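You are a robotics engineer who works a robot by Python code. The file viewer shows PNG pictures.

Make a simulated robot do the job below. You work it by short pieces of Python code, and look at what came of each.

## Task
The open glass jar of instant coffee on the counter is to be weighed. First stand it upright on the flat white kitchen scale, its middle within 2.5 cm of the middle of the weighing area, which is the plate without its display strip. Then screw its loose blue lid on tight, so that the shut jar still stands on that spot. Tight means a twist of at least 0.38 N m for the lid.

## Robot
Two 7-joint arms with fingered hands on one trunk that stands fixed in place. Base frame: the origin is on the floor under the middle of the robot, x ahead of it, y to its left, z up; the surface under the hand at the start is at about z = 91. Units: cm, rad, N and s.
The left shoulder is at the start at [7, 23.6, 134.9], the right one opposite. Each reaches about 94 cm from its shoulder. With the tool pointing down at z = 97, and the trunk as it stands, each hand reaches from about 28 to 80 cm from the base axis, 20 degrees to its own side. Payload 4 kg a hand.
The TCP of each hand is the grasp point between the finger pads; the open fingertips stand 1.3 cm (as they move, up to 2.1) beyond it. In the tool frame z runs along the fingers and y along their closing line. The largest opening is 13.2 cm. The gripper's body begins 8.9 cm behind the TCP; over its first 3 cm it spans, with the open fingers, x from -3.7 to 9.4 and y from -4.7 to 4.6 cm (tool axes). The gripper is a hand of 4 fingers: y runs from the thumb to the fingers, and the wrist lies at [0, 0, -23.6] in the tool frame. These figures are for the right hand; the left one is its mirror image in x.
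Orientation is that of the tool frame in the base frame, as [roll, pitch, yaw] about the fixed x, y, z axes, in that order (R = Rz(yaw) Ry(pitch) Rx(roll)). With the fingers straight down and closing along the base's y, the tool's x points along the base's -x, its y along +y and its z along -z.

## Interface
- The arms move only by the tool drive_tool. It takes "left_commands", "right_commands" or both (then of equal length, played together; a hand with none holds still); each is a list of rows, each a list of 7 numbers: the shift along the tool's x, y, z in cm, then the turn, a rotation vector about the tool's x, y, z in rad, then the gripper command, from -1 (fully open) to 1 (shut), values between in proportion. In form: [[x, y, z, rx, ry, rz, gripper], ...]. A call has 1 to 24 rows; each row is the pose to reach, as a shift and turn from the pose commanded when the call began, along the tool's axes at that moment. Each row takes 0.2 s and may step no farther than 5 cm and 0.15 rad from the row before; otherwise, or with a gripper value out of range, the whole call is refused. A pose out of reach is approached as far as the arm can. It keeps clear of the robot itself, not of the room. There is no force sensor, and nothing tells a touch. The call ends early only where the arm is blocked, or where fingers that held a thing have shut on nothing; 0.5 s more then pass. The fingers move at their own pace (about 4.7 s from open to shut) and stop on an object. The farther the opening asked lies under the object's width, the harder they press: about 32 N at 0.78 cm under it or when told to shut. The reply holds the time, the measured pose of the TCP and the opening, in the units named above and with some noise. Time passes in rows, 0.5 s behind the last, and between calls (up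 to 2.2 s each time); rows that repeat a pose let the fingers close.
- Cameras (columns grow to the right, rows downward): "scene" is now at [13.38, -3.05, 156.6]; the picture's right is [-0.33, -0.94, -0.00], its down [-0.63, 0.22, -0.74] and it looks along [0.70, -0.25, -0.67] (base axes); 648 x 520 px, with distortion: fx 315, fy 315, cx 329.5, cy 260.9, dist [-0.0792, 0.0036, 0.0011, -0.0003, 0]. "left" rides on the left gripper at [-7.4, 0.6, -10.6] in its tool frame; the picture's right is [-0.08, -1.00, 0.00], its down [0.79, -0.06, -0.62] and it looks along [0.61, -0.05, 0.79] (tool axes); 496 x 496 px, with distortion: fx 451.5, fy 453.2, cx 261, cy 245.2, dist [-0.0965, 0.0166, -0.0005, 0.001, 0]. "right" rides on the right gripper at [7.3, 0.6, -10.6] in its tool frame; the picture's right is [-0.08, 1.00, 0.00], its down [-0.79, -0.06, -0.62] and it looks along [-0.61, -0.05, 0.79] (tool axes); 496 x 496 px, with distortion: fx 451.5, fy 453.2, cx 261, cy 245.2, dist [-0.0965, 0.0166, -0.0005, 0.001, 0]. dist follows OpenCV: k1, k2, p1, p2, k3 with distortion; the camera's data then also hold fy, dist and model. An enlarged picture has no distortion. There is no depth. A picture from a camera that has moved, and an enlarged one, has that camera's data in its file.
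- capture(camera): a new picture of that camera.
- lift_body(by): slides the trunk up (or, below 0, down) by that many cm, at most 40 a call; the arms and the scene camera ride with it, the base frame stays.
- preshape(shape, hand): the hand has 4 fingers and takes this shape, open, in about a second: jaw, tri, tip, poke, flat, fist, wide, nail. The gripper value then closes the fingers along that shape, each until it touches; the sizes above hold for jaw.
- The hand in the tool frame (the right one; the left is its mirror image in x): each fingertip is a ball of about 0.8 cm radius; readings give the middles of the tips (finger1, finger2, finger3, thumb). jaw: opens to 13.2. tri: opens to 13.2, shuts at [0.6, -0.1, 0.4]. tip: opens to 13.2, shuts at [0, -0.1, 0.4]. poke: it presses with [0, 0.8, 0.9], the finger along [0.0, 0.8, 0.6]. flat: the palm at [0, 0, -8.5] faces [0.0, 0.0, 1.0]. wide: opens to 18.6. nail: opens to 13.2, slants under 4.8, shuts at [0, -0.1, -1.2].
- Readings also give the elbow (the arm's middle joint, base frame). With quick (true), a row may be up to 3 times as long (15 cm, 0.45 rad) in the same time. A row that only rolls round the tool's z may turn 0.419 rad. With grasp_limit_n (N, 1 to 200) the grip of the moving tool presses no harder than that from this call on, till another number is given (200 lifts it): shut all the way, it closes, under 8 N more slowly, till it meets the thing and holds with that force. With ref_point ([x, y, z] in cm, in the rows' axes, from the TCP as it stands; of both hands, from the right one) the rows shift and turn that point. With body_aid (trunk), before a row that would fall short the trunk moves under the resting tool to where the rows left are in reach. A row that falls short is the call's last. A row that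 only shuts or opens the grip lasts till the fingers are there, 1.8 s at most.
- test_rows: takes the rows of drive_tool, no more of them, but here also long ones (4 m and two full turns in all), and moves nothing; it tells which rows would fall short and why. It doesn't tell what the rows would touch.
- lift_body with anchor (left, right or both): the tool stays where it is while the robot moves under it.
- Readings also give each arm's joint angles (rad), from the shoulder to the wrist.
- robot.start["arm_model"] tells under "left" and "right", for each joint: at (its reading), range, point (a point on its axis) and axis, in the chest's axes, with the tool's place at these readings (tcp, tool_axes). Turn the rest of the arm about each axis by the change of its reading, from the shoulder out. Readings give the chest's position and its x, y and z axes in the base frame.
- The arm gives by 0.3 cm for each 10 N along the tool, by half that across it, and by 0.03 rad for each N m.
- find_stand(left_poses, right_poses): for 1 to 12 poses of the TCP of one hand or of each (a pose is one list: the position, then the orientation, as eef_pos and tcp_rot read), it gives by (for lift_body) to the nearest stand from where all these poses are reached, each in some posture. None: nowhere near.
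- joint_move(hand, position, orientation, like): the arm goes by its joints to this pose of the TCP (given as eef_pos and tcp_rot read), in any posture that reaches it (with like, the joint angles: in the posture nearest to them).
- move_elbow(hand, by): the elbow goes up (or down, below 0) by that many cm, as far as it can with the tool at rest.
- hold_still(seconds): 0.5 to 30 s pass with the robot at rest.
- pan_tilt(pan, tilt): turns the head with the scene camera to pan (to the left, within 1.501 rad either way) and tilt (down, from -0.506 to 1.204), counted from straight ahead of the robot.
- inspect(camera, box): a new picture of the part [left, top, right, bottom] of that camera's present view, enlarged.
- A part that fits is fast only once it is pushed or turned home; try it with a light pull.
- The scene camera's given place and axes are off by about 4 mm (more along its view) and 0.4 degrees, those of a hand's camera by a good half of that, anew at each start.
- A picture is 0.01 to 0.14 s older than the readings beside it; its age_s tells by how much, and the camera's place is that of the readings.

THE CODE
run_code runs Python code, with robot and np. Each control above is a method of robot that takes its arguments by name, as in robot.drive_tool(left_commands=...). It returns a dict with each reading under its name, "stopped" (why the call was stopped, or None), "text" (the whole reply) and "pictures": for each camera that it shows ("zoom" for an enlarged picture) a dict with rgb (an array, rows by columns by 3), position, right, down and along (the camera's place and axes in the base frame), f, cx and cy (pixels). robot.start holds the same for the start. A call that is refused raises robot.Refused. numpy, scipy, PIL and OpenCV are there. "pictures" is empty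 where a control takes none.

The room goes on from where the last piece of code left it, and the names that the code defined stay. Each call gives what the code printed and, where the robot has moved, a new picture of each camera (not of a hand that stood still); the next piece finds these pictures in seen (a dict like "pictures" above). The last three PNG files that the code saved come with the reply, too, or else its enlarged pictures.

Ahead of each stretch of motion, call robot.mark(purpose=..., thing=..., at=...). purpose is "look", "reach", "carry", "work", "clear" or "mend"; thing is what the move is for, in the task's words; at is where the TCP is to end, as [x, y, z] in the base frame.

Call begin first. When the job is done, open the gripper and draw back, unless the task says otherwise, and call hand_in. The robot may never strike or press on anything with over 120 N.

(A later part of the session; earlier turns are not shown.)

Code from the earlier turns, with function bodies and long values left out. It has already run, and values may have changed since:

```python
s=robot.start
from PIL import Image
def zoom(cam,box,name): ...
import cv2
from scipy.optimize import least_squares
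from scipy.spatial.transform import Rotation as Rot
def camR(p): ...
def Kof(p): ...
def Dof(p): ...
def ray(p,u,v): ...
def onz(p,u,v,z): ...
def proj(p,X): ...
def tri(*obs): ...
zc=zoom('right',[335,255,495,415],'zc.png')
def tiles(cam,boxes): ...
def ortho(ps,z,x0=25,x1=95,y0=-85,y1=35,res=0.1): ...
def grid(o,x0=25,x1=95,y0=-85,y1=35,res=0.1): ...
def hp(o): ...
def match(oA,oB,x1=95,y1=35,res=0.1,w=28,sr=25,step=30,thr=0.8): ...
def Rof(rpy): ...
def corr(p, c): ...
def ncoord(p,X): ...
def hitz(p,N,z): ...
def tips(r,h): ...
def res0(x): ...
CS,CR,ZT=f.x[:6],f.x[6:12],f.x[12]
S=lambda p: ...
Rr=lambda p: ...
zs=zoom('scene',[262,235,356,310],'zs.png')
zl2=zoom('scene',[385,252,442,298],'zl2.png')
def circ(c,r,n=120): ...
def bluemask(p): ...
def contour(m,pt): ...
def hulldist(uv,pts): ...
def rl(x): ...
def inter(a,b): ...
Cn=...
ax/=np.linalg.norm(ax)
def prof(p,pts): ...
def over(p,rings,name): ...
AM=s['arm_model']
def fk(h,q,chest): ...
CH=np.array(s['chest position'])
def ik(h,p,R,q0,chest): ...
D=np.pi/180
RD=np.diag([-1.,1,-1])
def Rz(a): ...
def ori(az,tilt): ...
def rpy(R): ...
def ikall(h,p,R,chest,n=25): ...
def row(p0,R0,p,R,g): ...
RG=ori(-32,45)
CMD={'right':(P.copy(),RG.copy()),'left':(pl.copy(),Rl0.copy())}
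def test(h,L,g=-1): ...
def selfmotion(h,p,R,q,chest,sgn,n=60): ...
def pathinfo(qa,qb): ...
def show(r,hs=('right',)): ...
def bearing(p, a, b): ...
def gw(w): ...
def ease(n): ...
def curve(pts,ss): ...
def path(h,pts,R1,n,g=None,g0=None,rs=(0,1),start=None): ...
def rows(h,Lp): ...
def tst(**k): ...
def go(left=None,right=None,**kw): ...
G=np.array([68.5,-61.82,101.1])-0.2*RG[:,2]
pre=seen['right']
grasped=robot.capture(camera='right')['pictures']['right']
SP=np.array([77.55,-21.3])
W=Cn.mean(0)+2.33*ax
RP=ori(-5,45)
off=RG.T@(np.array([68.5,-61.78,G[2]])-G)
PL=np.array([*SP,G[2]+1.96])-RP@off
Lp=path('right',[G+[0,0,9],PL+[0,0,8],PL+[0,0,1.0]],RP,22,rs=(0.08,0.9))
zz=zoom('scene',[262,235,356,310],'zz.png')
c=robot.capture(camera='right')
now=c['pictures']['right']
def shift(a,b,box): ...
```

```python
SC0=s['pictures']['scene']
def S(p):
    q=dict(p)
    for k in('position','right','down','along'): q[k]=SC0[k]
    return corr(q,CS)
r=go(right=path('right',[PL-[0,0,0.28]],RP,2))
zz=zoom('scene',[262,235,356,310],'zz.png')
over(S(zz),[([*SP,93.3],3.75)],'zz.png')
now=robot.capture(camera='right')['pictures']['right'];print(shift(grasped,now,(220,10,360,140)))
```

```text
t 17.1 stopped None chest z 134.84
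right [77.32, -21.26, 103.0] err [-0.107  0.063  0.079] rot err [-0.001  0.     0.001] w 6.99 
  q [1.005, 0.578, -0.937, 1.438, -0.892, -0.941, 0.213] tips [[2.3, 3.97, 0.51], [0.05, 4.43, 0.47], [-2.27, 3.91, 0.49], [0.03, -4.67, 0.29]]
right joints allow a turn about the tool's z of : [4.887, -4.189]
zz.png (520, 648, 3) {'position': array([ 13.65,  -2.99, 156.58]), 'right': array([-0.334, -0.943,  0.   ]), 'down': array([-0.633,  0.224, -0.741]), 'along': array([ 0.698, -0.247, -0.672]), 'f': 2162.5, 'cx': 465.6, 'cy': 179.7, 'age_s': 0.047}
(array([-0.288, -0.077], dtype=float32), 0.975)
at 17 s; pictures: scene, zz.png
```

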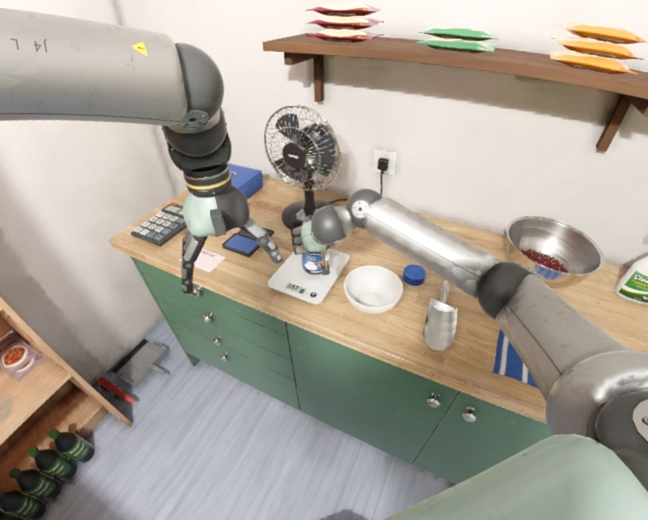

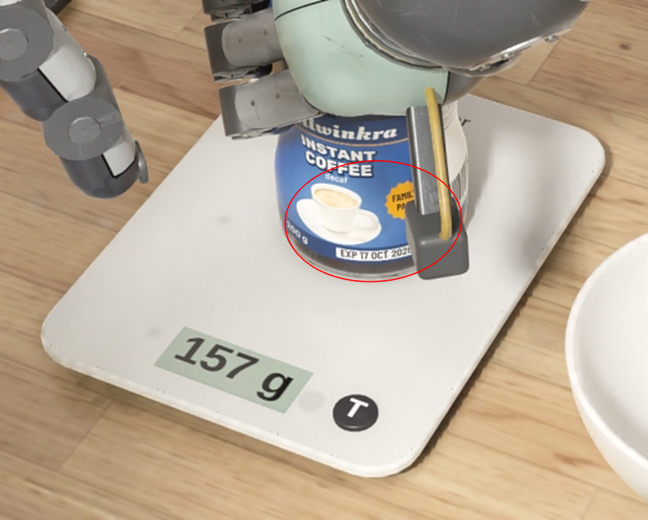

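```python
P0=CMD['right'][0];LX=np.array([65.65,-47.15])
def plan(az,tl=0,x=SP[0]):
    return [(P0-14*RP[:,2],RP),([*LX,108],ori(az,tl)),([*LX,93],ori(az,tl)),([*LX,110],ori(az,tl)),([x,SP[1],113],ori(az,tl)),([x,SP[1],109],ori(az,tl))]
for az in(0,60,120):
    print(az,test('right',plan(az)))
qn=np.array(r['right_joint angles'])
for nm,PP in(('here',P0),('back',P0-14*RP[:,2])):
    q,e=ik('right',PP,RP,qn,CH);o=selfmotion('right',PP,RP,q,CH,-1);print(nm)
    for q,el in o[::4]+[o[-1]]: print('  ',q,el)
print(r['right_elbow'])
```

```text
0 right hand would fall short: row 5, 6 (row 5: joint 3 at its end (1 is at the shoulder); short by 15.4 cm and 0.0 rad; another posture of the arm reaches the last pose; with body_aid the robot looks for a place from which the rows are in reach)
60 right hand would fall short: row 5, 6 (row 5: joint 3 at its end (1 is at the shoulder); short by 16.3 cm and 0.0 rad; another posture of the arm reaches the last pose; with body_aid the robot looks for a place from which the rows are in reach)
120 right hand would fall short: row 5, 6 (row 5: joint 3 at its end (1 is at the shoulder); short by 15.4 cm and 0.0 rad; another posture of the arm reaches the last pose; with body_aid the robot looks for a place from which the rows are in reach)
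here
   [ 1.008  0.574 -0.945  1.414 -0.872 -0.928  0.196] [ 33.878 -40.246 120.095]
   [ 0.832  0.479 -0.655  1.427 -0.805 -1.063 -0.089] [ 32.162 -37.861 115.332]
   [ 0.699  0.365 -0.44   1.454 -0.642 -1.17  -0.423] [ 30.413 -34.7   111.475]
   [ 0.612  0.255 -0.31   1.482 -0.397 -1.234 -0.78 ] [ 28.948 -31.385 108.854]
   [ 0.563  0.153 -0.238  1.498 -0.11  -1.261 -1.138] [ 28.    -28.105 107.333]
   [ 0.543  0.049 -0.185  1.495  0.187 -1.257 -1.495] [ 27.635 -24.666 106.708]
   [ 0.55  -0.07  -0.115  1.475  0.468 -1.221 -1.856] [ 27.806 -20.761 106.95 ]
   [ 0.584 -0.215  0.011  1.445  0.699 -1.143 -2.217] [ 28.379 -16.158 108.25 ]
   [ 0.653 -0.385  0.219  1.421  0.838 -1.018 -2.556] [ 29.187 -11.117 110.922]
   [ 0.653 -0.385  0.219  1.421  0.838 -1.018 -2.556] [ 29.187 -11.117 110.922]
back
   [ 1.317  0.717 -1.149  1.841 -1.466 -0.825  0.994] [ 34.548 -44.186 129.028]
   [ 1.317  0.717 -1.149  1.841 -1.466 -0.825  0.994] [ 34.548 -44.186 129.028]
[33.58, -40.19, 120.27]
at 17 s; pictures: scene
```

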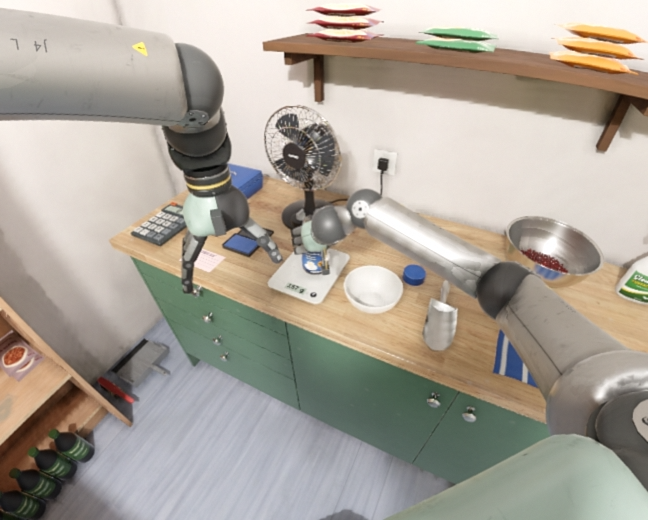

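```python
robot.mark(purpose='clear',thing='jar of instant coffee',at=[float(a) for a in P0-12*RP[:,2]])
r=go(right=[(*CMD['right'],gw(11.5))])
r=robot.move_elbow(hand='right',by=-13.3);show(r);print(r['right_elbow'])
for az in(0,60,120):
    print(az,test('right',plan(az)))
zz=zoom('scene',[262,235,356,310],'zz.png')
over(S(zz),[([*SP,93.3],3.75)],'zz.png')
```

```text
t 19.0 stopped None chest z 134.95
right [77.42, -21.33, 102.86] err [-0.007 -0.007 -0.061] rot err [-0.002  0.001 -0.001] w 11.58 
  q [1.004, 0.579, -0.939, 1.436, -0.887, -0.939, 0.209] tips [[2.24, 6.54, 0.61], [-0.04, 6.51, 0.57], [-2.28, 6.45, 0.6], [0.0, -6.66, 0.43]]
right joints allow a turn about the tool's z of : [4.887, -4.189]
t 20.9 stopped None chest z 134.94
right [77.45, -21.41, 103.0] err [ 0.023 -0.087  0.079] rot err [-0.001  0.001  0.003] w 11.58 
  q [0.564, 0.173, -0.251, 1.515, -0.162, -1.269, -1.075] tips [[2.24, 6.54, 0.61], [-0.04, 6.51, 0.57], [-2.28, 6.45, 0.6], [0.0, -6.66, 0.43]]
[27.81, -28.5, 107.55]
0 right hand would fall short: row 5, 6 (row 5: joint 3 at its end (1 is at the shoulder); short by 15.5 cm and 0.0 rad; another posture of the arm reaches the last pose; with body_aid the robot looks for a place from which the rows are in reach)
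60 right hand would fall short: row 5, 6 (row 5: joint 3 at its end (1 is at the shoulder); short by 15.5 cm and 0.0 rad; another posture of the arm reaches the last pose; with body_aid the robot looks for a place from which the rows are in reach)
120 right hand would fall short: row 5, 6 (row 5: joint 3 at its end (1 is at the shoulder); short by 15.5 cm and 0.0 rad; another posture of the arm reaches the last pose; with body_aid the robot looks for a place from which the rows are in reach)
zz.png (520, 648, 3) {'position': array([ 13.59,  -2.93, 156.57]), 'right': array([-0.334, -0.943,  0.001]), 'down': array([-0.633,  0.224, -0.741]), 'along': array([ 0.699, -0.248, -0.671]), 'f': 2162.5, 'cx': 465.6, 'cy': 179.7, 'age_s': 0.024}
at 21 s; pictures: scene, right, zz.png
```

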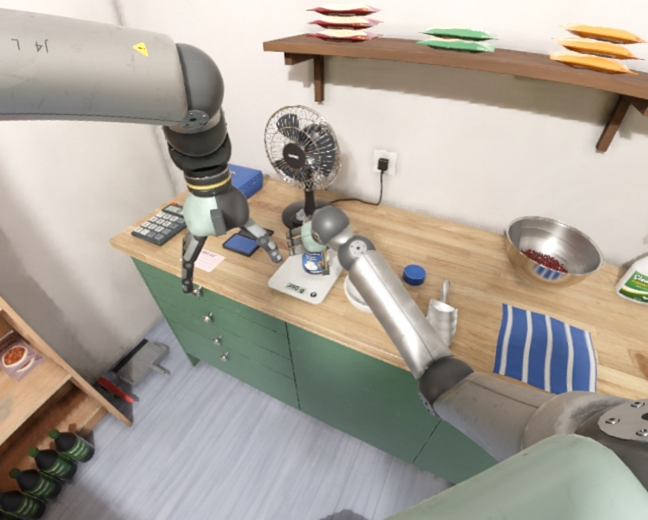

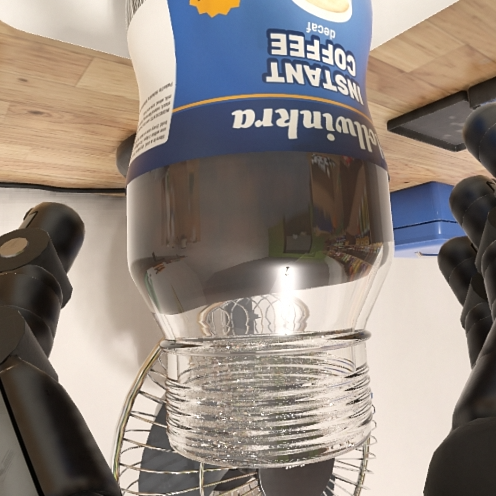

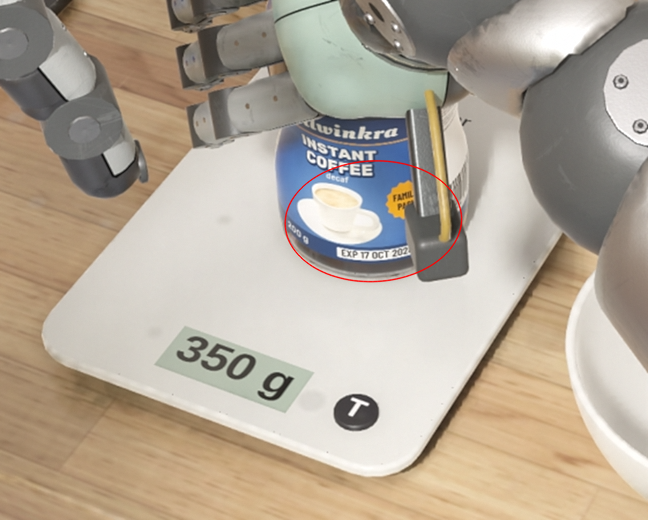

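```python
import re,time
def T_(L,h='right'):
    t=test(h,L)
    return re.sub(r'; with body_aid.*| \(1 is at the shoulder\)|right hand would fall short: ','',t)
B=(P0-12*RP[:,2],RP)
t0=time.time()
print('direct',T_([B,([*SP,113],ori(0,0)),([*SP,109],ori(0,0))]),time.time()-t0)
for tl in(5,10,15,20,30):
    print('direct',tl,T_([B,([*SP,113],ori(0,tl)),([*SP,109],ori(0,tl))]))
    print('  via lid',tl,T_(plan(0,tl)))
for tl in(15,30,45):
    pp=plan(0)
    print('lid upright, carry tilted',tl,T_(pp[:3]+[([*LX,102],ori(0,tl/2)),([76,-35,113],ori(0,tl)),([*SP,113],ori(0,tl)),([*SP,113],ori(0,0)),([*SP,109],ori(0,0))]))
print('arc',T_(pp[:3]+[([70,-47,102],ori(0,0)),([75,-36,113],ori(0,0)),([*SP,113],ori(0,0)),([*SP,109],ori(0,0))]))
```

```text
direct every row is in reach 0.14985227584838867
direct 5 every row is in reach
  via lid 5 row 5, 6 (row 5: joint 3 at its end; short by 6.0 cm and 0.0 rad; another posture of the arm reaches the last pose
direct 10 every row is in reach
  via lid 10 every row is in reach
direct 15 every row is in reach
  via lid 15 every row is in reach
direct 20 every row is in reach
  via lid 20 every row is in reach
direct 30 every row is in reach
  via lid 30 every row is in reach
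lid upright, carry tilted 15 row 7, 8 (row 7: joint 3 at its end; short by 0.0 cm and 0.175 rad; another posture of the arm reaches the last pose
lid upright, carry tilted 30 row 7, 8 (row 7: joint 3 at its end; short by 0.0 cm and 0.175 rad; another posture of the arm reaches the last pose
lid upright, carry tilted 45 row 7, 8 (row 7: joint 3 at its end; short by 0.0 cm and 0.175 rad; another posture of the arm reaches the last pose
arc row 4, 5, 6, 7 (row 4: joint 3 at its end; short by 3.5 cm and 0.0 rad; another posture of the arm reaches the last pose
at 21 s; pictures: scene
```

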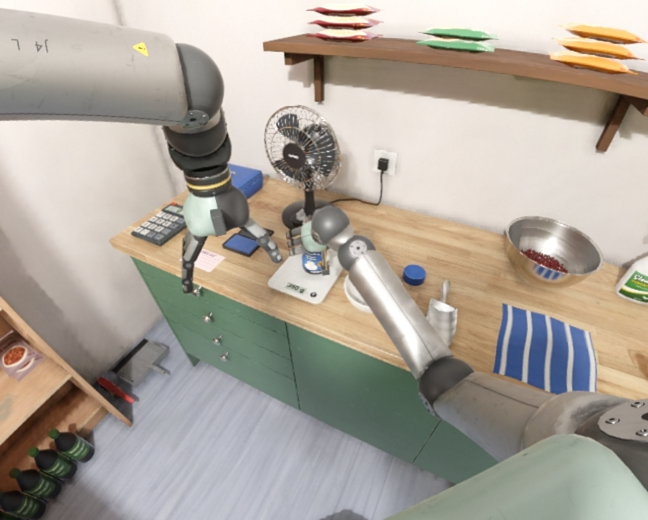

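```python
def tail(az): return [([*LX,93],ori(az,0)),([*LX,110],ori(az,0)),([*SP,113],ori(az,0)),([*SP,109],ori(az,0))]
for az in(-20,0,60):
  for nm,mid in dict(a=[B,([70,-24,115],ori(0,0)),([*LX,104],ori(az,0))],
                   b=[B,([74,-24,115],ori(0,0)),([*LX,104],ori(az,0))],
                   c=[([74,-21,113],ori(0,15)),([72,-30,113],ori(0,0)),([*LX,104],ori(az,0))],
                   d=[B,([66,-28,113],ori(0,15)),([*LX,104],ori(az,0))],
                   e=[B,([*LX,102],ori(az,0))]).items():
    print(az,nm,T_(mid+tail(az)))
for x in(76,74,72,70,66):
    print(x,T_([B,([x,-21.3,114],ori(0,0)),([*SP,113],ori(0,0))]))
for y in(-28,-34,-40,-47):
    print(y,T_([B,([74,-21.3,114],ori(0,0)),([7+np.sqrt(66**2-(y+23.5)**2),y,110],ori(0,0)),([*SP,113],ori(0,0))]))
```

```text
-20 a row 6, 7 (row 6: joint 3 at its end; short by 16.1 cm and 0.0 rad; another posture of the arm reaches the last pose
-20 b row 2, 3, 6, 7 (row 2: joint 3 at its end; short by 0.6 cm and 0.07 rad; another posture of the arm reaches the last pose
-20 c row 2, 6, 7 (row 2: joint 3 at its end; short by 0.4 cm and 0.017 rad; another posture of the arm reaches the last pose
-20 d row 6, 7 (row 6: joint 3 at its end; short by 15.5 cm and 0.0 rad; another posture of the arm reaches the last pose
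-20 e row 5, 6 (row 5: joint 3 at its end; short by 16.7 cm and 0.0 rad; another posture of the arm reaches the last pose
0 a row 6, 7 (row 6: joint 3 at its end; short by 15.5 cm and 0.0 rad; another posture of the arm reaches the last pose
0 b row 2, 3, 6, 7 (row 2: joint 3 at its end; short by 0.6 cm and 0.07 rad; another posture of the arm reaches the last pose
0 c row 2, 6, 7 (row 2: joint 3 at its end; short by 0.4 cm and 0.017 rad; another posture of the arm reaches the last pose
0 d row 6, 7 (row 6: joint 3 at its end; short by 15.5 cm and 0.0 rad; another posture of the arm reaches the last pose
0 e row 5, 6 (row 5: joint 3 at its end; short by 16.7 cm and 0.0 rad; another posture of the arm reaches the last pose
60 a row 6, 7 (row 6: joint 3 at its end; short by 15.6 cm and 0.0 rad; another posture of the arm reaches the last pose
60 b row 2, 3, 6, 7 (row 2: joint 3 at its end; short by 0.6 cm and 0.07 rad; another posture of the arm reaches the last pose
60 c row 2, 6, 7 (row 2: joint 3 at its end; short by 0.4 cm and 0.017 rad; another posture of the arm reaches the last pose
60 d row 6, 7 (row 6: joint 3 at its end; short by 16.1 cm and 0.0 rad; another posture of the arm reaches the last pose
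60 e row 5, 6 (row 5: joint 3 at its end; short by 14.4 cm and 0.017 rad; another posture of the arm reaches the last pose
76 every row is in reach
74 row 2, 3 (row 2: joint 3 at its end; short by 0.4 cm and 0.052 rad; another posture of the arm reaches the last pose
72 row 3 (row 3: joint 3 at its end; short by 4.9 cm and 0.035 rad; another posture of the arm reaches the last pose
70 row 3 (row 3: joint 3 at its end; short by 5.8 cm and 0.0 rad; another posture of the arm reaches the last pose
66 row 3 (row 3: joint 3 at its end; short by 5.7 cm and 0.0 rad; another posture of the arm reaches the last pose
-28 row 2, 3, 4 (row 2: joint 3 at its end; short by 0.4 cm and 0.052 rad; another posture of the arm reaches the last pose
-34 row 2, 3, 4 (row 2: joint 3 at its end; short by 0.4 cm and 0.052 rad; another posture of the arm reaches the last pose
-40 row 2, 3, 4 (row 2: joint 3 at its end; short by 0.4 cm and 0.052 rad; another posture of the arm reaches the last pose
-47 row 2, 3, 4 (row 2: joint 3 at its end; short by 0.4 cm and 0.052 rad; another posture of the arm reaches the last pose
at 21 s; pictures: scene
```

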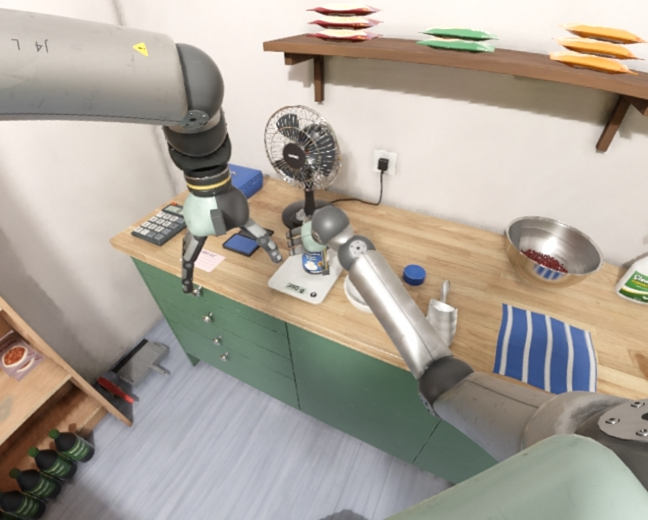

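```python
SH=np.array([7.2,-23.6,134.9])
def lean(p,az,tl):
    b=np.degrees(np.arctan2(p[1]-SH[1],p[0]-SH[0]));return Rz(b)@Rot.from_euler('y',-tl*D).as_matrix()@Rz(az-b)@RD
def qdown(p,R):
    rg=np.array(AM['right']['range']).copy();rg[5]=[-3,3];rg[6]=[-9,9]
    def r_(q):
        a,Bm,_=fk('right',q,CH+[0.2,0,0.1]);return np.r_[a-p,20*Rot.from_matrix(Bm@R.T).as_rotvec(),q[4]]
    f=least_squares(r_,[0.8,0.1,0,1.1,0,-1.6,-1.5],bounds=(rg[:,0],rg[:,1]));return f.x,np.linalg.norm(f.fun)
def wp(p,az,tl): return (np.array(p,float),lean(p,az,tl))
for az in(0,60):
    L=[wp([71,-21,112],-5,30),wp([68,-33,111],az/2,20),wp([*LX,102],az,8),wp([*LX,96],az,0),wp([*LX,93],az,0),wp([*LX,96],az,0),wp([67,-45,104],az,8),wp([73,-33,113],az,12),wp([*SP,113],az,0),wp([*SP,109],az,0)]
    for p,R in L: print(p,*qdown(p,R))
    print(T_(L))
    print(T_(L+[wp([*SP,109],az-a,0) for a in range(30,331,30)]))
```

```text
[ 71. -21. 112.] [ 0.672 -0.025 -0.03   1.67   0.    -1.819 -1.444] 1.5234143749856294e-14
[ 68. -33. 111.] [ 0.711  0.101  0.118  1.612 -0.    -1.98  -1.726] 4.967690971053755e-12
[ 65.65 -47.15 102.  ] [ 0.726  0.262  0.285  1.276  0.    -1.9   -1.955] 4.6105723164625425e-14
[ 65.65 -47.15  96.  ] [ 0.781  0.277  0.27   1.01  -0.    -1.829 -1.955] 1.937155453930335e-12
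[ 65.65 -47.15  93.  ] [ 0.765  0.273  0.274  0.955  0.    -1.757 -1.955] 4.737802806893693e-13
[ 65.65 -47.15  96.  ] [ 0.781  0.277  0.27   1.01  -0.    -1.829 -1.955] 1.937155453930335e-12
[ 67. -45. 104.] [ 0.773  0.246  0.245  1.265  0.    -1.928 -1.916] 4.49273417140722e-14
[ 73. -33. 113.] [ 0.966  0.118  0.081  1.217 -0.    -1.978 -1.714] 8.212254901424072e-11
[ 77.55 -21.3  113.  ] [ 1.381 -0.031 -0.006  0.421  0.    -1.802 -1.539] 2.290581375848805e-14
[ 77.55 -21.3  109.  ] [ 1.326 -0.031 -0.008  0.417  0.    -1.743 -1.539] 4.74844749243278e-14
every row is in reach
row 17, 18, 19 (row 17: joint 7 at its end; short by 0.1 cm and 0.471 rad; another posture of the arm reaches the last pose
[ 71. -21. 112.] [ 0.672 -0.025 -0.03   1.67   0.    -1.819 -1.444] 1.5234143749856294e-14
[ 68. -33. 111.] [ 0.711  0.101  0.118  1.612 -0.    -1.98  -2.249] 1.1565507213187453e-13
[ 65.65 -47.15 102.  ] [ 0.726  0.262  0.285  1.276 -0.    -1.9   -3.002] 3.828709932613488e-12
[ 65.65 -47.15  96.  ] [ 0.781  0.277  0.27   1.01  -0.    -1.829 -3.002] 1.8642931998755284e-14
[ 65.65 -47.15  93.  ] [ 0.765  0.273  0.274  0.955 -0.    -1.757 -3.002] 3.2217082990121217e-14
[ 65.65 -47.15  96.  ] [ 0.781  0.277  0.27   1.01  -0.    -1.829 -3.002] 1.8642931998755284e-14
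[ 67. -45. 104.] [ 0.773  0.246  0.245  1.265 -0.    -1.928 -2.963] 2.638676993623936e-14
[ 73. -33. 113.] [ 0.966  0.118  0.081  1.217 -0.    -1.978 -2.761] 8.395125682191604e-14
[ 77.55 -21.3  113.  ] [ 1.381 -0.031 -0.006  0.421  0.    -1.802 -2.586] 1.7841699198882807e-11
[ 77.55 -21.3  109.  ] [ 1.326 -0.031 -0.008  0.417  0.    -1.743 -2.586] 3.1177644117156116e-11
every row is in reach
row 19, 20, 21 (row 19: joint 7 at its end; short by 0.1 cm and 0.471 rad; another posture of the arm reaches the last pose
at 21 s; pictures: scene
```

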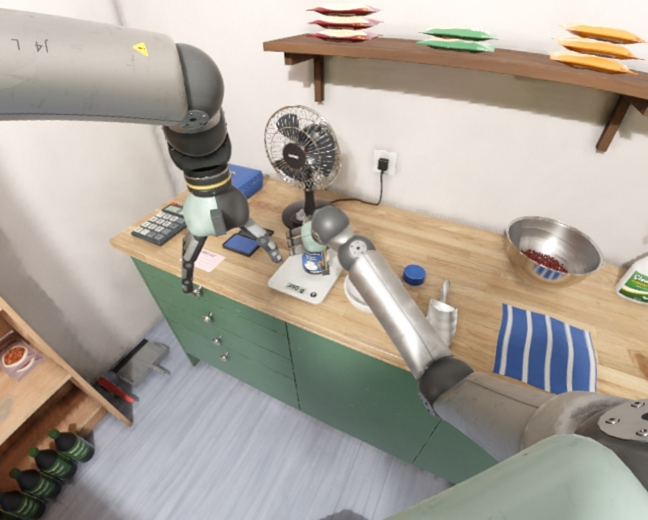

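```python
zb1=robot.inspect(camera='scene',box=[330,250,430,330])['pictures']['zoom']
# bowl rim from the first pictures
bp=[(0,194),(60,216),(120,220),(200,201),(270,158),(315,100),(328,55),(315,10)]
sp_=[(565,340),(575,290),(600,258),(640,233)]
def rb(x):
    return np.r_[hulldist(proj(Rr(zc),circ(x[:3],x[3])),bp),hulldist(proj(S(zs),circ(x[:3],x[3])),sp_),hulldist(proj(S(zl2),circ(x[:3],x[3])),[(5,184),(100,240),(175,330),(198,420)])]
fb=least_squares(rb,[61.3,-31.6,97.7,7.8],diff_step=1e-4);print('bowl',fb.x,np.std(fb.fun),np.linalg.norm(fb.x[:2]-LX)-fb.x[3]);BW=fb.x
jp=seen['right'] if 'right' in seen else robot.capture(camera='right')['pictures']['right']
o,m,ha=bearing(Rr(jp),(127,212),(392,197));print('jar on scale',o+m*3.9/np.sin(ha))
o,m,ha=bearing(Rr(pre),(129,210),(394,195));print('jar before',o+m*3.9/np.sin(ha))
from scipy.optimize import brentq
def auto_tilt(p,j6=-1.8):
    f=lambda t:qdown(p,lean(p,0,t))[0][5]-j6
    if f(0)>=0: return 0.
    if f(45)<=0: return 45.
    return brentq(f,0,45,xtol=0.3)
n=22;ss=ease(n)
Ps=curve([P0,[70.5,-20.7,110],[67.5,-22,113],[65.65,-46,107],[*LX,98]],ss)
print(np.c_[Ps,[auto_tilt(p) for p in Ps]])
```

```text
bowl [ 61.432 -31.567  97.732   7.484] 1.532968294329057 8.659790451496798
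jar on scale [ 77.755 -21.508]
jar before [ 68.665 -61.784]
[[ 77.241 -21.307 103.112   0.   ]
 [ 76.704 -21.26  103.661   0.   ]
 [ 75.852 -21.193 104.531   0.   ]
 [ 74.718 -21.115 105.688  14.627]
 [ 73.339 -21.046 107.095  20.459]
 [ 71.747 -21.019 108.717  25.634]
 [ 69.978 -21.118 110.514  30.479]
 [ 68.315 -22.312 111.96   34.245]
 [ 67.598 -25.083 111.845  34.788]
 [ 67.161 -27.985 111.363  34.43 ]
 [ 66.839 -30.927 110.737  33.628]
 [ 66.586 -33.859 110.035  32.516]
 [ 66.368 -36.704 109.2    31.055]
 [ 66.168 -39.355 108.109  29.108]
 [ 65.994 -41.706 106.75   26.586]
 [ 65.856 -43.652 105.154  23.818]
 [ 65.757 -45.116 103.422  20.602]
 [ 65.696 -46.097 101.715  17.341]
 [ 65.665 -46.678 100.204  14.329]
 [ 65.653 -46.98   99.022  11.846]
 [ 65.65  -47.114  98.265  10.169]
 [ 65.65  -47.15   98.      9.561]]
at 21 s; pictures: 197_zoom.png
```

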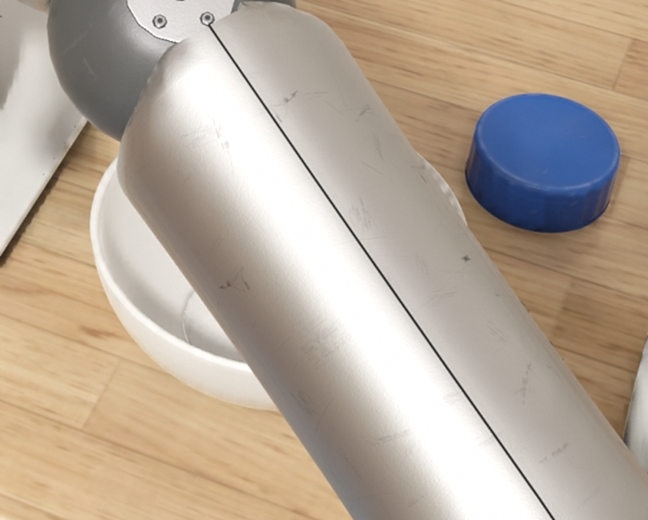

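```python
def handballs(g,h='right'):
    w=(1-g)*6.6;y=w/2+0.8;B=[]
    for x in(-2.3,0,2.3): B+=[[x,y,0.5,0.9],[x,y+0.4,-1.6,1.1],[x,0.55*y+3,-4.3,1.2],[x,2.8,-8.5,1.5]]
    B+=[[0,-y,0.4,1.0],[0,-y-0.4,-1.8,1.2],[0,-0.55*y-3,-4.5,1.3],[0,-3,-9,2.3],[0,0,-12.5,4.5],[0,0,-18,4.5],[0,0,-23.6,5.5],[7.5 if h=='right' else -7.5,0.6,-10.8,2.4]]
    return np.array(B)
def cyl(X,c,r,z1): return np.hypot(np.maximum(np.linalg.norm(X[:,:2]-c,axis=1)-r,0),np.maximum(X[:,2]-z1,0))
def clear(Lp,h):
    out=[]
    for p,R,g in Lp:
        Bl=handballs(g,h);X=p+Bl[:,:3]@R.T
        out.append([(np.minimum(cyl(X,JS,4,105.5),cyl(X,JS,3.2,109.4))-Bl[:,3]).min(),(cyl(X,BW[:2],BW[3],BW[2])-Bl[:,3]).min(),(cyl(X,np.array([58.2,-52.6]),1.5,95.5)-Bl[:,3]).min(),(X[:,2]-Bl[:,3]).min()])
    return np.array(out).min(0)
def hh(La,Lb):
    d=[]
    for (p,R,g),(p2,R2,g2) in zip(La,Lb):
        A=handballs(g,'left');Bb=handballs(g2,'right');XA=p+A[:,:3]@R.T;XB=p2+Bb[:,:3]@R2.T
        d.append((np.linalg.norm(XA[:,None]-XB[None],axis=2)-A[:,3,None]-Bb[None,:,3]).min())
    return min(d)
JS=np.array([77.65,-21.35])
n=24;ss=ease(n);AZL=18
Ps=curve([P0,[70.5,-20.7,110],[67.5,-22,113],[65.65,-47,107],[*LX,96.8]],ss)
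tl=[]
for i,p in enumerate(Ps):
    a=auto_tilt(p,-1.88);tl.append(a if i>=8 else 45+(auto_tilt(Ps[8],-1.88)-45)*ss[i]/ss[8])
tl=np.array(tl);print(tl);tl=np.maximum(tl-tl[-1]*np.clip((ss-0.7)/0.3,0,1),0)
LR=[(p,lean(p,-5+(AZL+5)*np.clip((a-0.3)/0.7,0,1),t),gw(11.5-3*np.clip((a-0.45)/0.4,0,1))) for p,t,a in zip(Ps,tl,ss)]
# blend the first rows from the present orientation
dR=Rot.from_matrix(lean(P0,-5,45).T@RP).as_rotvec()
LR=[(p,R@Rot.from_rotvec(dR*max(0,1-a/0.4)).as_matrix(),g) for (p,R,g),a in zip(LR,ss)]
RL=ori(-38,87);GL=np.array([*JS,99.3])-0.4*RL[:,2];PLpre=GL-8*RL[:,2]+[0,0,1.0]
LL=[(*CMD['left'],-1.0)]*6+path('left',[GL-17*RL[:,2]+[0,0,4],PLpre],RL,18,gw(11.5))
print('right',clear(LR,'right'),'left',clear(LL,'left'),'hands',hh(LL,LR))
print(tst(left=LL,right=LR))
rest=[wp([*LX,93],AZL,0),wp([*LX,96],AZL,0),wp([67,-45,104],AZL+10,12),wp([73,-33,113],55,16),wp([*SP,113],75,0),wp([*SP,109],75,0)]
print(T_([(p,R) for p,R,g in LR[1::2]]+rest))
print(T_([(p,R) for p,R,g in LL[7::2]]+[(GL,RL)],'left'))
```

```text
[44.755 44.049 42.923 41.42  39.581 37.448 35.063 32.469 29.707 29.875
 29.418 28.57  27.36  25.831 23.765 21.271 18.06  14.384 10.421  6.189
  1.968  0.     0.     0.   ]
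right [ 1.168  2.188  6.587 95.4  ] left [ 5.262  4.023 30.26  96.475] hands 6.488218177217147
every row is in reach
every row is in reach
every row is in reach
at 21 s; pictures: scene
```

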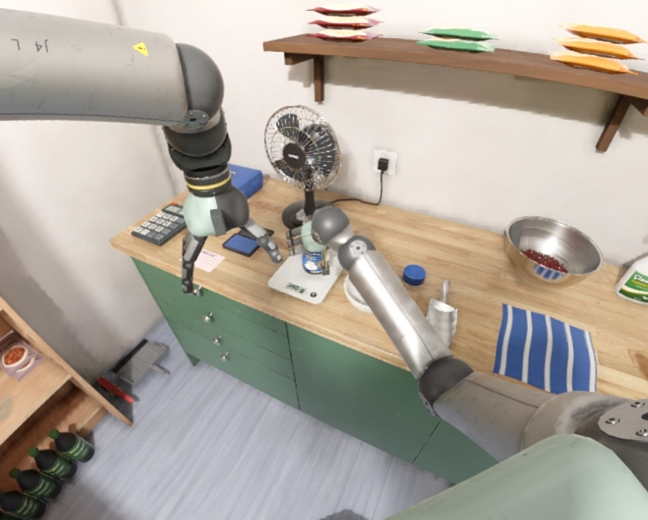

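```python
robot.mark(purpose='reach',thing='blue lid',at=[float(LX[0]),float(LX[1]),93.1])
r=go(left=LL,right=LR)
```

```text
t 26.8 stopped None chest z 134.87
left [71.17, -16.13, 100.92] err [0.13  0.056 0.18 ] rot err [ 0.    -0.005  0.003] w 11.57 
  q [1.398, -0.054, -2.564, 1.154, 0.77, -0.709, -2.875] tips [[-2.25, 6.48, 0.71], [-0.09, 6.64, 0.61], [2.35, 6.48, 0.58], [0.08, -6.65, 0.43]]
right [65.69, -47.24, 96.82] err [ 0.04 -0.09  0.02] rot err [-0.     0.002 -0.003] w 8.37 
  q [0.815, 0.262, 0.419, 0.998, -0.485, -1.866, -1.887] tips [[2.31, 5.02, 0.53], [0.05, 4.97, 0.51], [-2.36, 4.99, 0.46], [-0.03, -5.22, 0.32]]
left joints allow a turn about the tool's z of : [0.0, -5.76]
right joints allow a turn about the tool's z of : [6.283, -1.92]
at 27 s; pictures: scene, right, left
```

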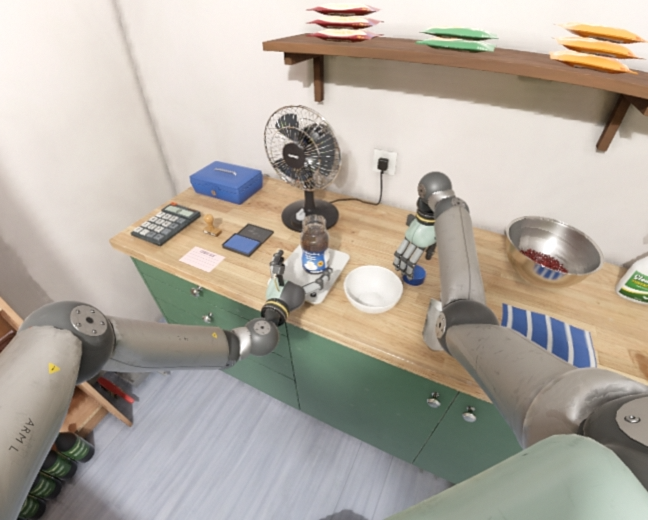

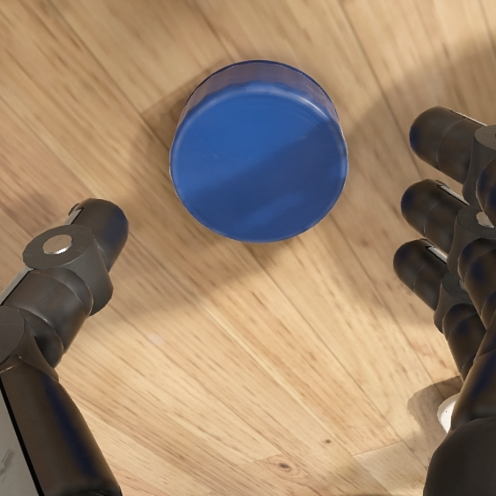

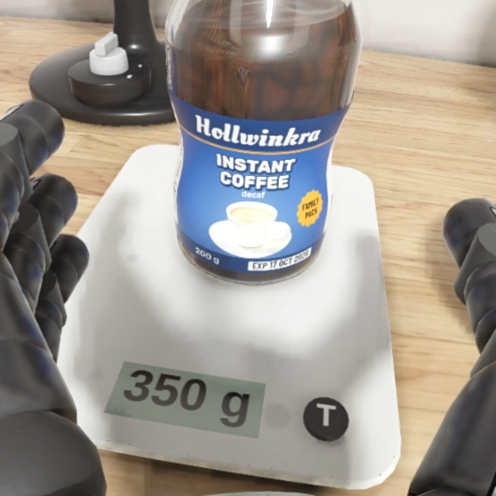

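```python
lp=seen['left'];rp=seen['right'];lp0=lp;rp0=rp
zL=zoom('left',[150,110,390,310],'zL.png')
zL2=robot.inspect(camera='left',box=[0,0,496,496])['pictures']['zoom']
o=ortho([zL2],92.95,x0=60,x1=95,y0=-37,y1=-2,res=0.05)
def px(p): return (int(round((-2-p[1])/0.05)),int(round((95-p[0])/0.05)))
cv2.polylines(o,[np.array([px(c) for c in Cn])],True,(255,0,0),1);cv2.circle(o,px(JS),int(3.7/0.05),(255,0,0),1);cv2.circle(o,px(W),3,(0,255,0),-1)
Image.fromarray(o).save('oL.png')
c1=contour(bluemask(rp),(258,160));c1=c1[c1[:,1]>140][::5]
def rl(x):
    Pp=np.r_[circ([x[0],x[1],x[2]-0.2],x[3]),circ([x[0],x[1],x[2]],x[3]-0.2)]
    return np.r_[hulldist(proj(Rr(rp),Pp),c1)-0.5,hulldist(proj(Rr(rp),circ([x[0],x[1],x[4]],x[3])),[(258,59),(222,67),(200,85),(296,68),(320,87)]),(x[4]-91)*50]
f=least_squares(rl,[65.7,-47.1,93.8,3.15,91],diff_step=1e-4);print('lid',f.x,np.std(f.fun))
zJ=zoom('scene',[275,205,355,285],'zJ.png');over(S(zJ),[([*JS,109.3],2.9),([*JS,93.3],3.75)],'zJ.png')
```

```text
zL.png (496, 496, 3) {'position': array([ 63.32,  -9.65, 108.9 ]), 'right': array([-0.609, -0.789,  0.074]), 'down': array([-0.552,  0.355, -0.754]), 'along': array([ 0.569, -0.5  , -0.652]), 'f': 918.8, 'cx': 229.4, 'cy': 320.7, 'age_s': 0.041}
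lid [ 65.683 -47.27   93.865   3.078  91.   ] 0.3272151173616836
zJ.png (520, 648, 3) {'position': array([ 13.66,  -3.05, 156.55]), 'right': array([-0.334, -0.943,  0.   ]), 'down': array([-0.633,  0.224, -0.741]), 'along': array([ 0.698, -0.247, -0.672]), 'f': 2037.1, 'cx': 418.5, 'cy': 363.5, 'age_s': 0.045}
at 27 s; pictures: zL.png, oL.png, zJ.png
```

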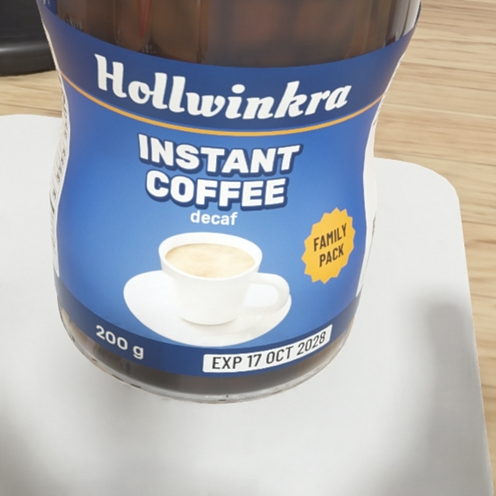

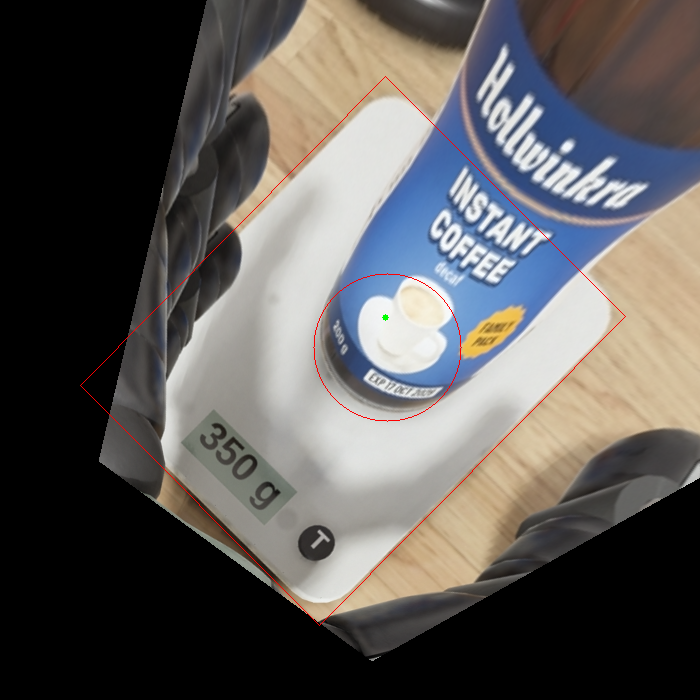

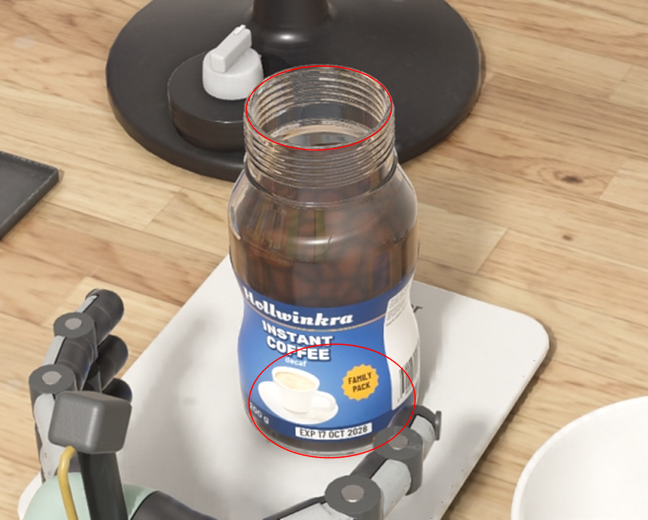

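```python
o,m,ha=bearing(lp,(166,60),(361,55));print('jar by left cam',o+m*3.9/np.sin(ha))
LX=np.array([65.66,-47.2]);GLID=np.array([*LX,93.1])
JS=np.array([77.7,-21.33]);GL=np.array([*JS,99.2])-0.3*RL[:,2]-[0.08,0.03,0]
LL=path('left',[GL],RL,8,gw(10.0));LR=path('right',[GLID],ori(AZL,0),8)
print(tst(left=LL,right=LR),clear(LL,'left'),clear(LR,'right'))
robot.mark(purpose='reach',thing='blue lid and jar',at=[float(a) for a in GLID])
r=go(left=LL,right=LR)
```

```text
jar by left cam [ 77.866 -21.526]
every row is in reach [ 0.827  3.407 28.511 94.951] [17.614  1.742  6.272 91.7  ]
t 29.5 stopped None chest z 134.87
left [77.39, -21.21, 99.51] err [ 0.006 -0.034  0.294] rot err [ 0.    -0.006  0.001] w 10.0 
  q [1.162, -0.22, -2.388, 0.562, 0.574, -0.38, -2.787] tips [[-2.31, 5.78, 0.53], [0.0, 5.78, 0.5], [2.33, 5.76, 0.45], [-0.03, -6.06, 0.41]]
right [65.55, -47.19, 93.04] err [-0.11  0.01 -0.06] rot err [-0.     0.002 -0.003] w 8.37 
  q [0.784, 0.276, 0.393, 0.939, -0.482, -1.773, -1.876] tips [[2.31, 5.02, 0.53], [0.05, 4.97, 0.51], [-2.36, 4.99, 0.46], [-0.03, -5.22, 0.32]]
left joints allow a turn about the tool's z of : [0.349, -4.014]
right joints allow a turn about the tool's z of : [6.283, -1.92]
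at 30 s; pictures: scene, right, left
```

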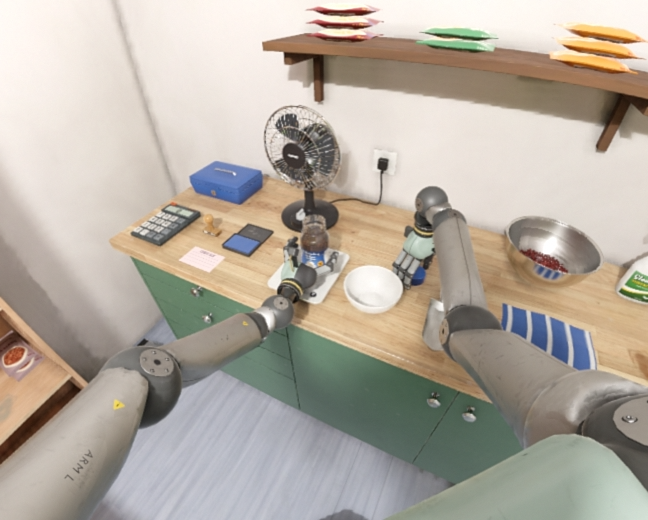

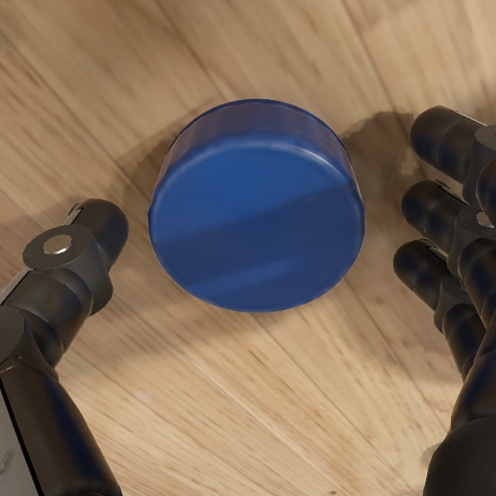

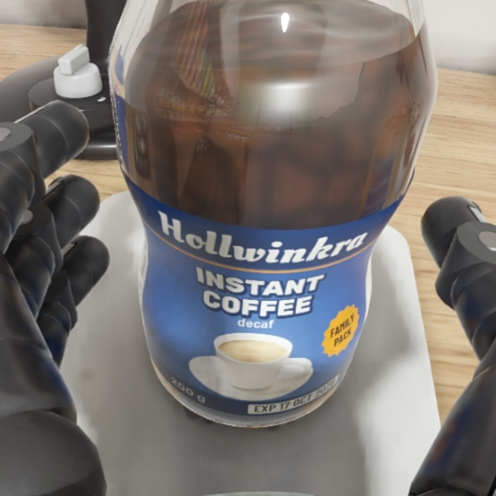

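```python
lp1=seen['left'];rp1=seen['right']
r=go(left=[(*CMD['left'],1.0)],grasp_limit_n=30)
r=go(right=[(*CMD['right'],1.0)],grasp_limit_n=16)
rlid=r
rp2=robot.capture(camera='right')['pictures']['right'];lp2=robot.capture(camera='left')['pictures']['left']
print(shift(lp1,lp2,(170,215,360,400)))
zJ=zoom('scene',[275,205,355,285],'zJ.png');over(S(zJ),[([*JS,109.3],2.9),([*JS,93.3],3.75)],'zJ.png')
```

```text
t 31.9 stopped None chest z 134.86
left [77.44, -21.2, 99.33] err [ 0.056 -0.024  0.114] rot err [ 0.002 -0.006  0.001] w 6.66 
  q [1.162, -0.22, -2.388, 0.564, 0.574, -0.382, -2.789] tips [[-2.28, 4.39, 0.45], [-0.06, 3.99, 0.52], [2.3, 4.31, 0.54], [0.09, -4.13, 0.25]]
left joints allow a turn about the tool's z of : [0.349, -4.014]
t 34.5 stopped None chest z 134.86
right [65.55, -47.19, 93.04] err [-0.11  0.01 -0.06] rot err [-0.     0.002 -0.003] w 5.41 
  q [0.784, 0.276, 0.393, 0.939, -0.482, -1.773, -1.876] tips [[2.39, 2.49, 0.48], [-0.03, 3.49, 0.48], [-2.31, 2.85, 0.46], [-0.04, -4.22, 0.31]]
right joints allow a turn about the tool's z of : [6.283, -1.92]
(array([ 5.744, -1.501], dtype=float32), 0.989)
zJ.png (520, 648, 3) {'position': array([ 13.65,  -3.09, 156.54]), 'right': array([-0.334, -0.943, -0.   ]), 'down': array([-0.633,  0.224, -0.741]), 'along': array([ 0.698, -0.247, -0.672]), 'f': 2037.1, 'cx': 418.5, 'cy': 363.5, 'age_s': 0.028}
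at 35 s; pictures: scene, right, left, zJ.png
```

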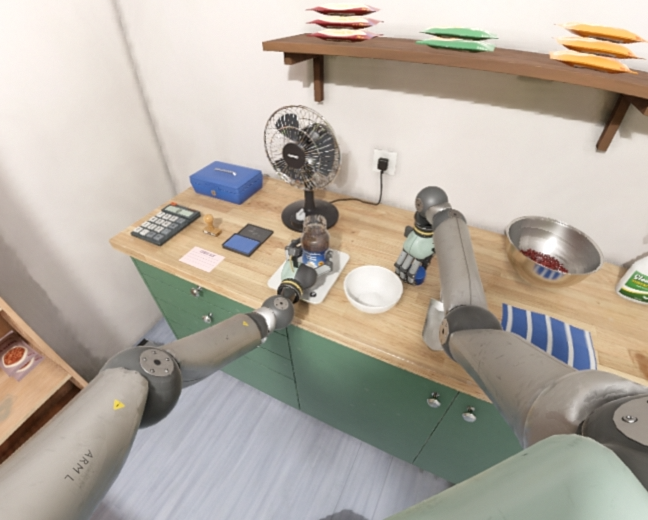

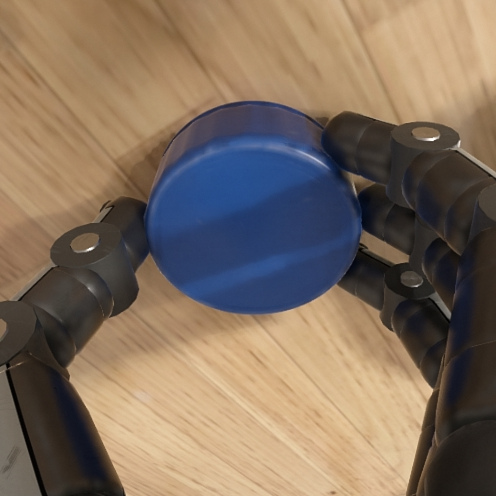

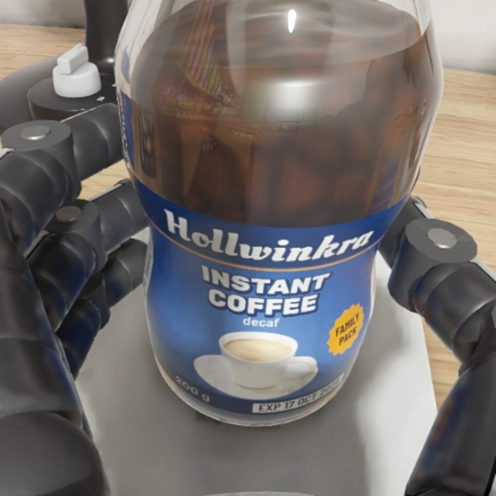

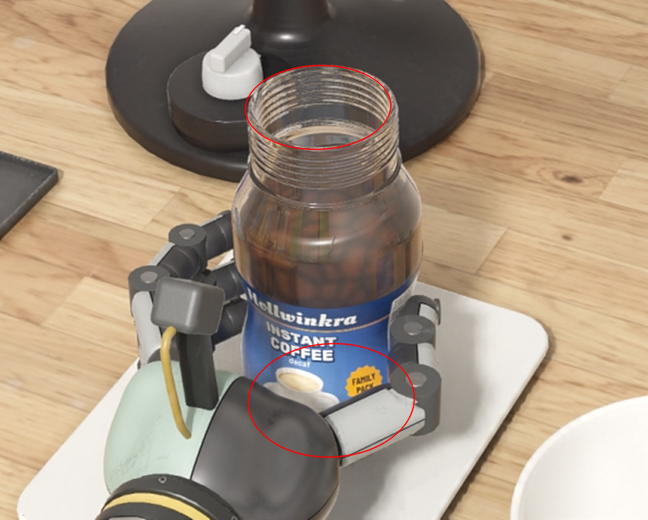

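```python
tp=np.array(rlid['right_fingertips'])
f=least_squares(lambda x:np.linalg.norm(tp[:,:2]-x[:2],axis=1)-x[2],[0,0,3.9]);print('by tips',f.x,f.fun)
def toolcam(p):
    q=dict(p);R0=Rof(s['right_tcp_rot']);c0=s['pictures']['right']
    q['position']=R0.T@(c0['position']-np.array(s['right_eef_pos']))
    for k in('right','down','along'): q[k]=R0.T@c0[k]
    return corr(q,CR)
def lidfit(p,extra):
    c1=contour(cv2.morphologyEx(((p['rgb'][...,2].astype(int)-p['rgb'][...,0])>25).astype(np.uint8),cv2.MORPH_OPEN,np.ones((7,7),np.uint8)),(258,220));c1=c1[c1[:,1]>190][::5]
    def rl(x):
        Pp=np.r_[circ([x[0],x[1],x[2]+0.2],3.08),circ([x[0],x[1],x[2]],2.88)]
        return np.r_[hulldist(proj(toolcam(p),Pp),c1)-0.7,hulldist(proj(toolcam(p),circ([x[0],x[1],x[3]],3.08)),extra)]
    f=least_squares(rl,[0.1,0.1,-0.8,2.1],diff_step=1e-2,loss='soft_l1');return f.x,np.std(f.fun)
print('by cam',lidfit(rp2,[(253,100),(210,109),(296,111)]))
CL=np.array([-0.2,-0.33,0]);JS=np.array([77.6,-21.45]);AZ0=75
def tcp_for(az,z,c=None): 
    R=ori(az,0);return np.array([*(JS if c is None else c),z])-R@CL,R
H,RH=tcp_for(AZ0,112.6)
n=22;ss=ease(n)
Ps=curve([GLID,GLID+[0,0,8],[72,-40,113],[77,-25,115],H],ss)
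tl=np.array([auto_tilt(p,-1.88) for p in Ps]);tl=np.convolve(np.r_[0,tl,0],[.25,.5,.25],'valid');tl[-1]=0;print(tl)
LR=[(p,lean(p,AZL+(AZ0-AZL)*np.clip((a-0.15)/0.8,0,1),t),1.0) for p,t,a in zip(Ps,tl,ss)]
print(tst(right=LR),clear(LR,'right'),hh([(*CMD['left'],gw(7))]*n,LR))
print([round(float(cyl(p+circ([CL[0],CL[1],2.1],3.1)@R.T,JS,3,109.3).min()),1) for p,R,g in LR])
print(T_([(p,R) for p,R,g in LR[1::2]]+[tcp_for(a,109.5) for a in(75,30,-15,-60,-100,-125,-150)]))
```

```text
by tips [-0.193 -0.367  3.855] [-0.003  0.006 -0.003  0.001]
by cam (array([-0.006, -0.284, -0.703,  2.068]), np.float64(1.1964227772474527))
[ 0.     0.     0.     0.     1.358  5.171  9.594 13.115 15.893 18.06
 19.689 20.712 21.056 20.821 20.079 18.857 17.195 11.934  3.805  0.
  0.     0.   ]
every row is in reach [ 1.8    4.075  5.015 91.949] 6.832835719752607
[22.4, 22.4, 22.3, 22.1, 21.8, 21.2, 20.4, 19.2, 17.7, 15.9, 13.7, 11.3, 8.9, 6.6, 4.6, 3.2, 2.5, 2.1, 2.0, 1.7, 1.3, 1.2]
every row is in reach
at 35 s; pictures: scene
```

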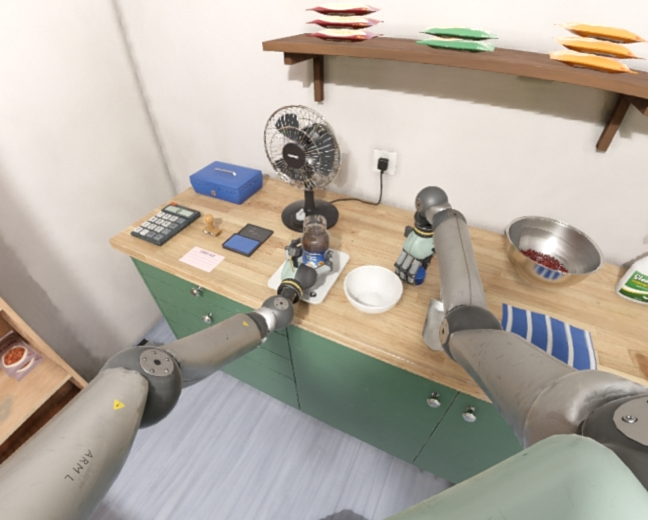

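```python
tl=[0,0,0,0.3,2,5.3,9.5,13,16,18,19.5,20.3,20.3,19.6,18,15.5,12.2,8.5,5,2.3,0.6,0]
LR=[(p,lean(p,AZL+(AZ0-AZL)*np.clip((a-0.15)/0.8,0,1),t),1.0) for p,t,a in zip(Ps,tl,ss)]
j6=np.array([qdown(p,R)[0][5] for p,R,g in LR]);print(j6)
ok=tst(right=LR);ok2=T_([(p,R) for p,R,g in LR[1::2]]+[tcp_for(a,109.5) for a in(75,30,-15,-60,-100,-125,-150)]);print(ok,ok2)
if ok.startswith('every') and ok2.startswith('every') and j6.min()>-1.97:
    robot.mark(purpose='carry',thing='blue lid',at=[float(H[0]),float(H[1]),109.5])
    r=go(right=LR)
    zJ=zoom('scene',[283,190,347,250],'zJ.png')
```

```text
[-1.765 -1.782 -1.809 -1.84  -1.867 -1.881 -1.883 -1.883 -1.881 -1.882
 -1.884 -1.886 -1.89  -1.893 -1.9   -1.908 -1.914 -1.912 -1.898 -1.872
 -1.844 -1.83 ]
every row is in reach every row is in reach
t 39.6 stopped None chest z 134.87
right [77.58, -21.46, 112.82] err [0.351 0.098 0.22 ] rot err [-0.001 -0.003 -0.001] w 5.38 
  q [1.422, 0.003, 0.091, 0.34, -0.454, -1.777, -2.452] tips [[2.39, 2.49, 0.48], [-0.03, 3.49, 0.48], [-2.31, 2.85, 0.46], [-0.04, -4.22, 0.31]]
right joints allow a turn about the tool's z of : [6.109, -0.524]
zJ.png (520, 648, 3) {'position': array([ 13.73,  -2.97, 156.56]), 'right': array([-0.334, -0.943,  0.001]), 'down': array([-0.634,  0.224, -0.741]), 'along': array([ 0.698, -0.247, -0.672]), 'f': 2707.1, 'cx': 449.3, 'cy': 613.3, 'age_s': 0.033}
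at 40 s; pictures: scene, right, zJ.png
```

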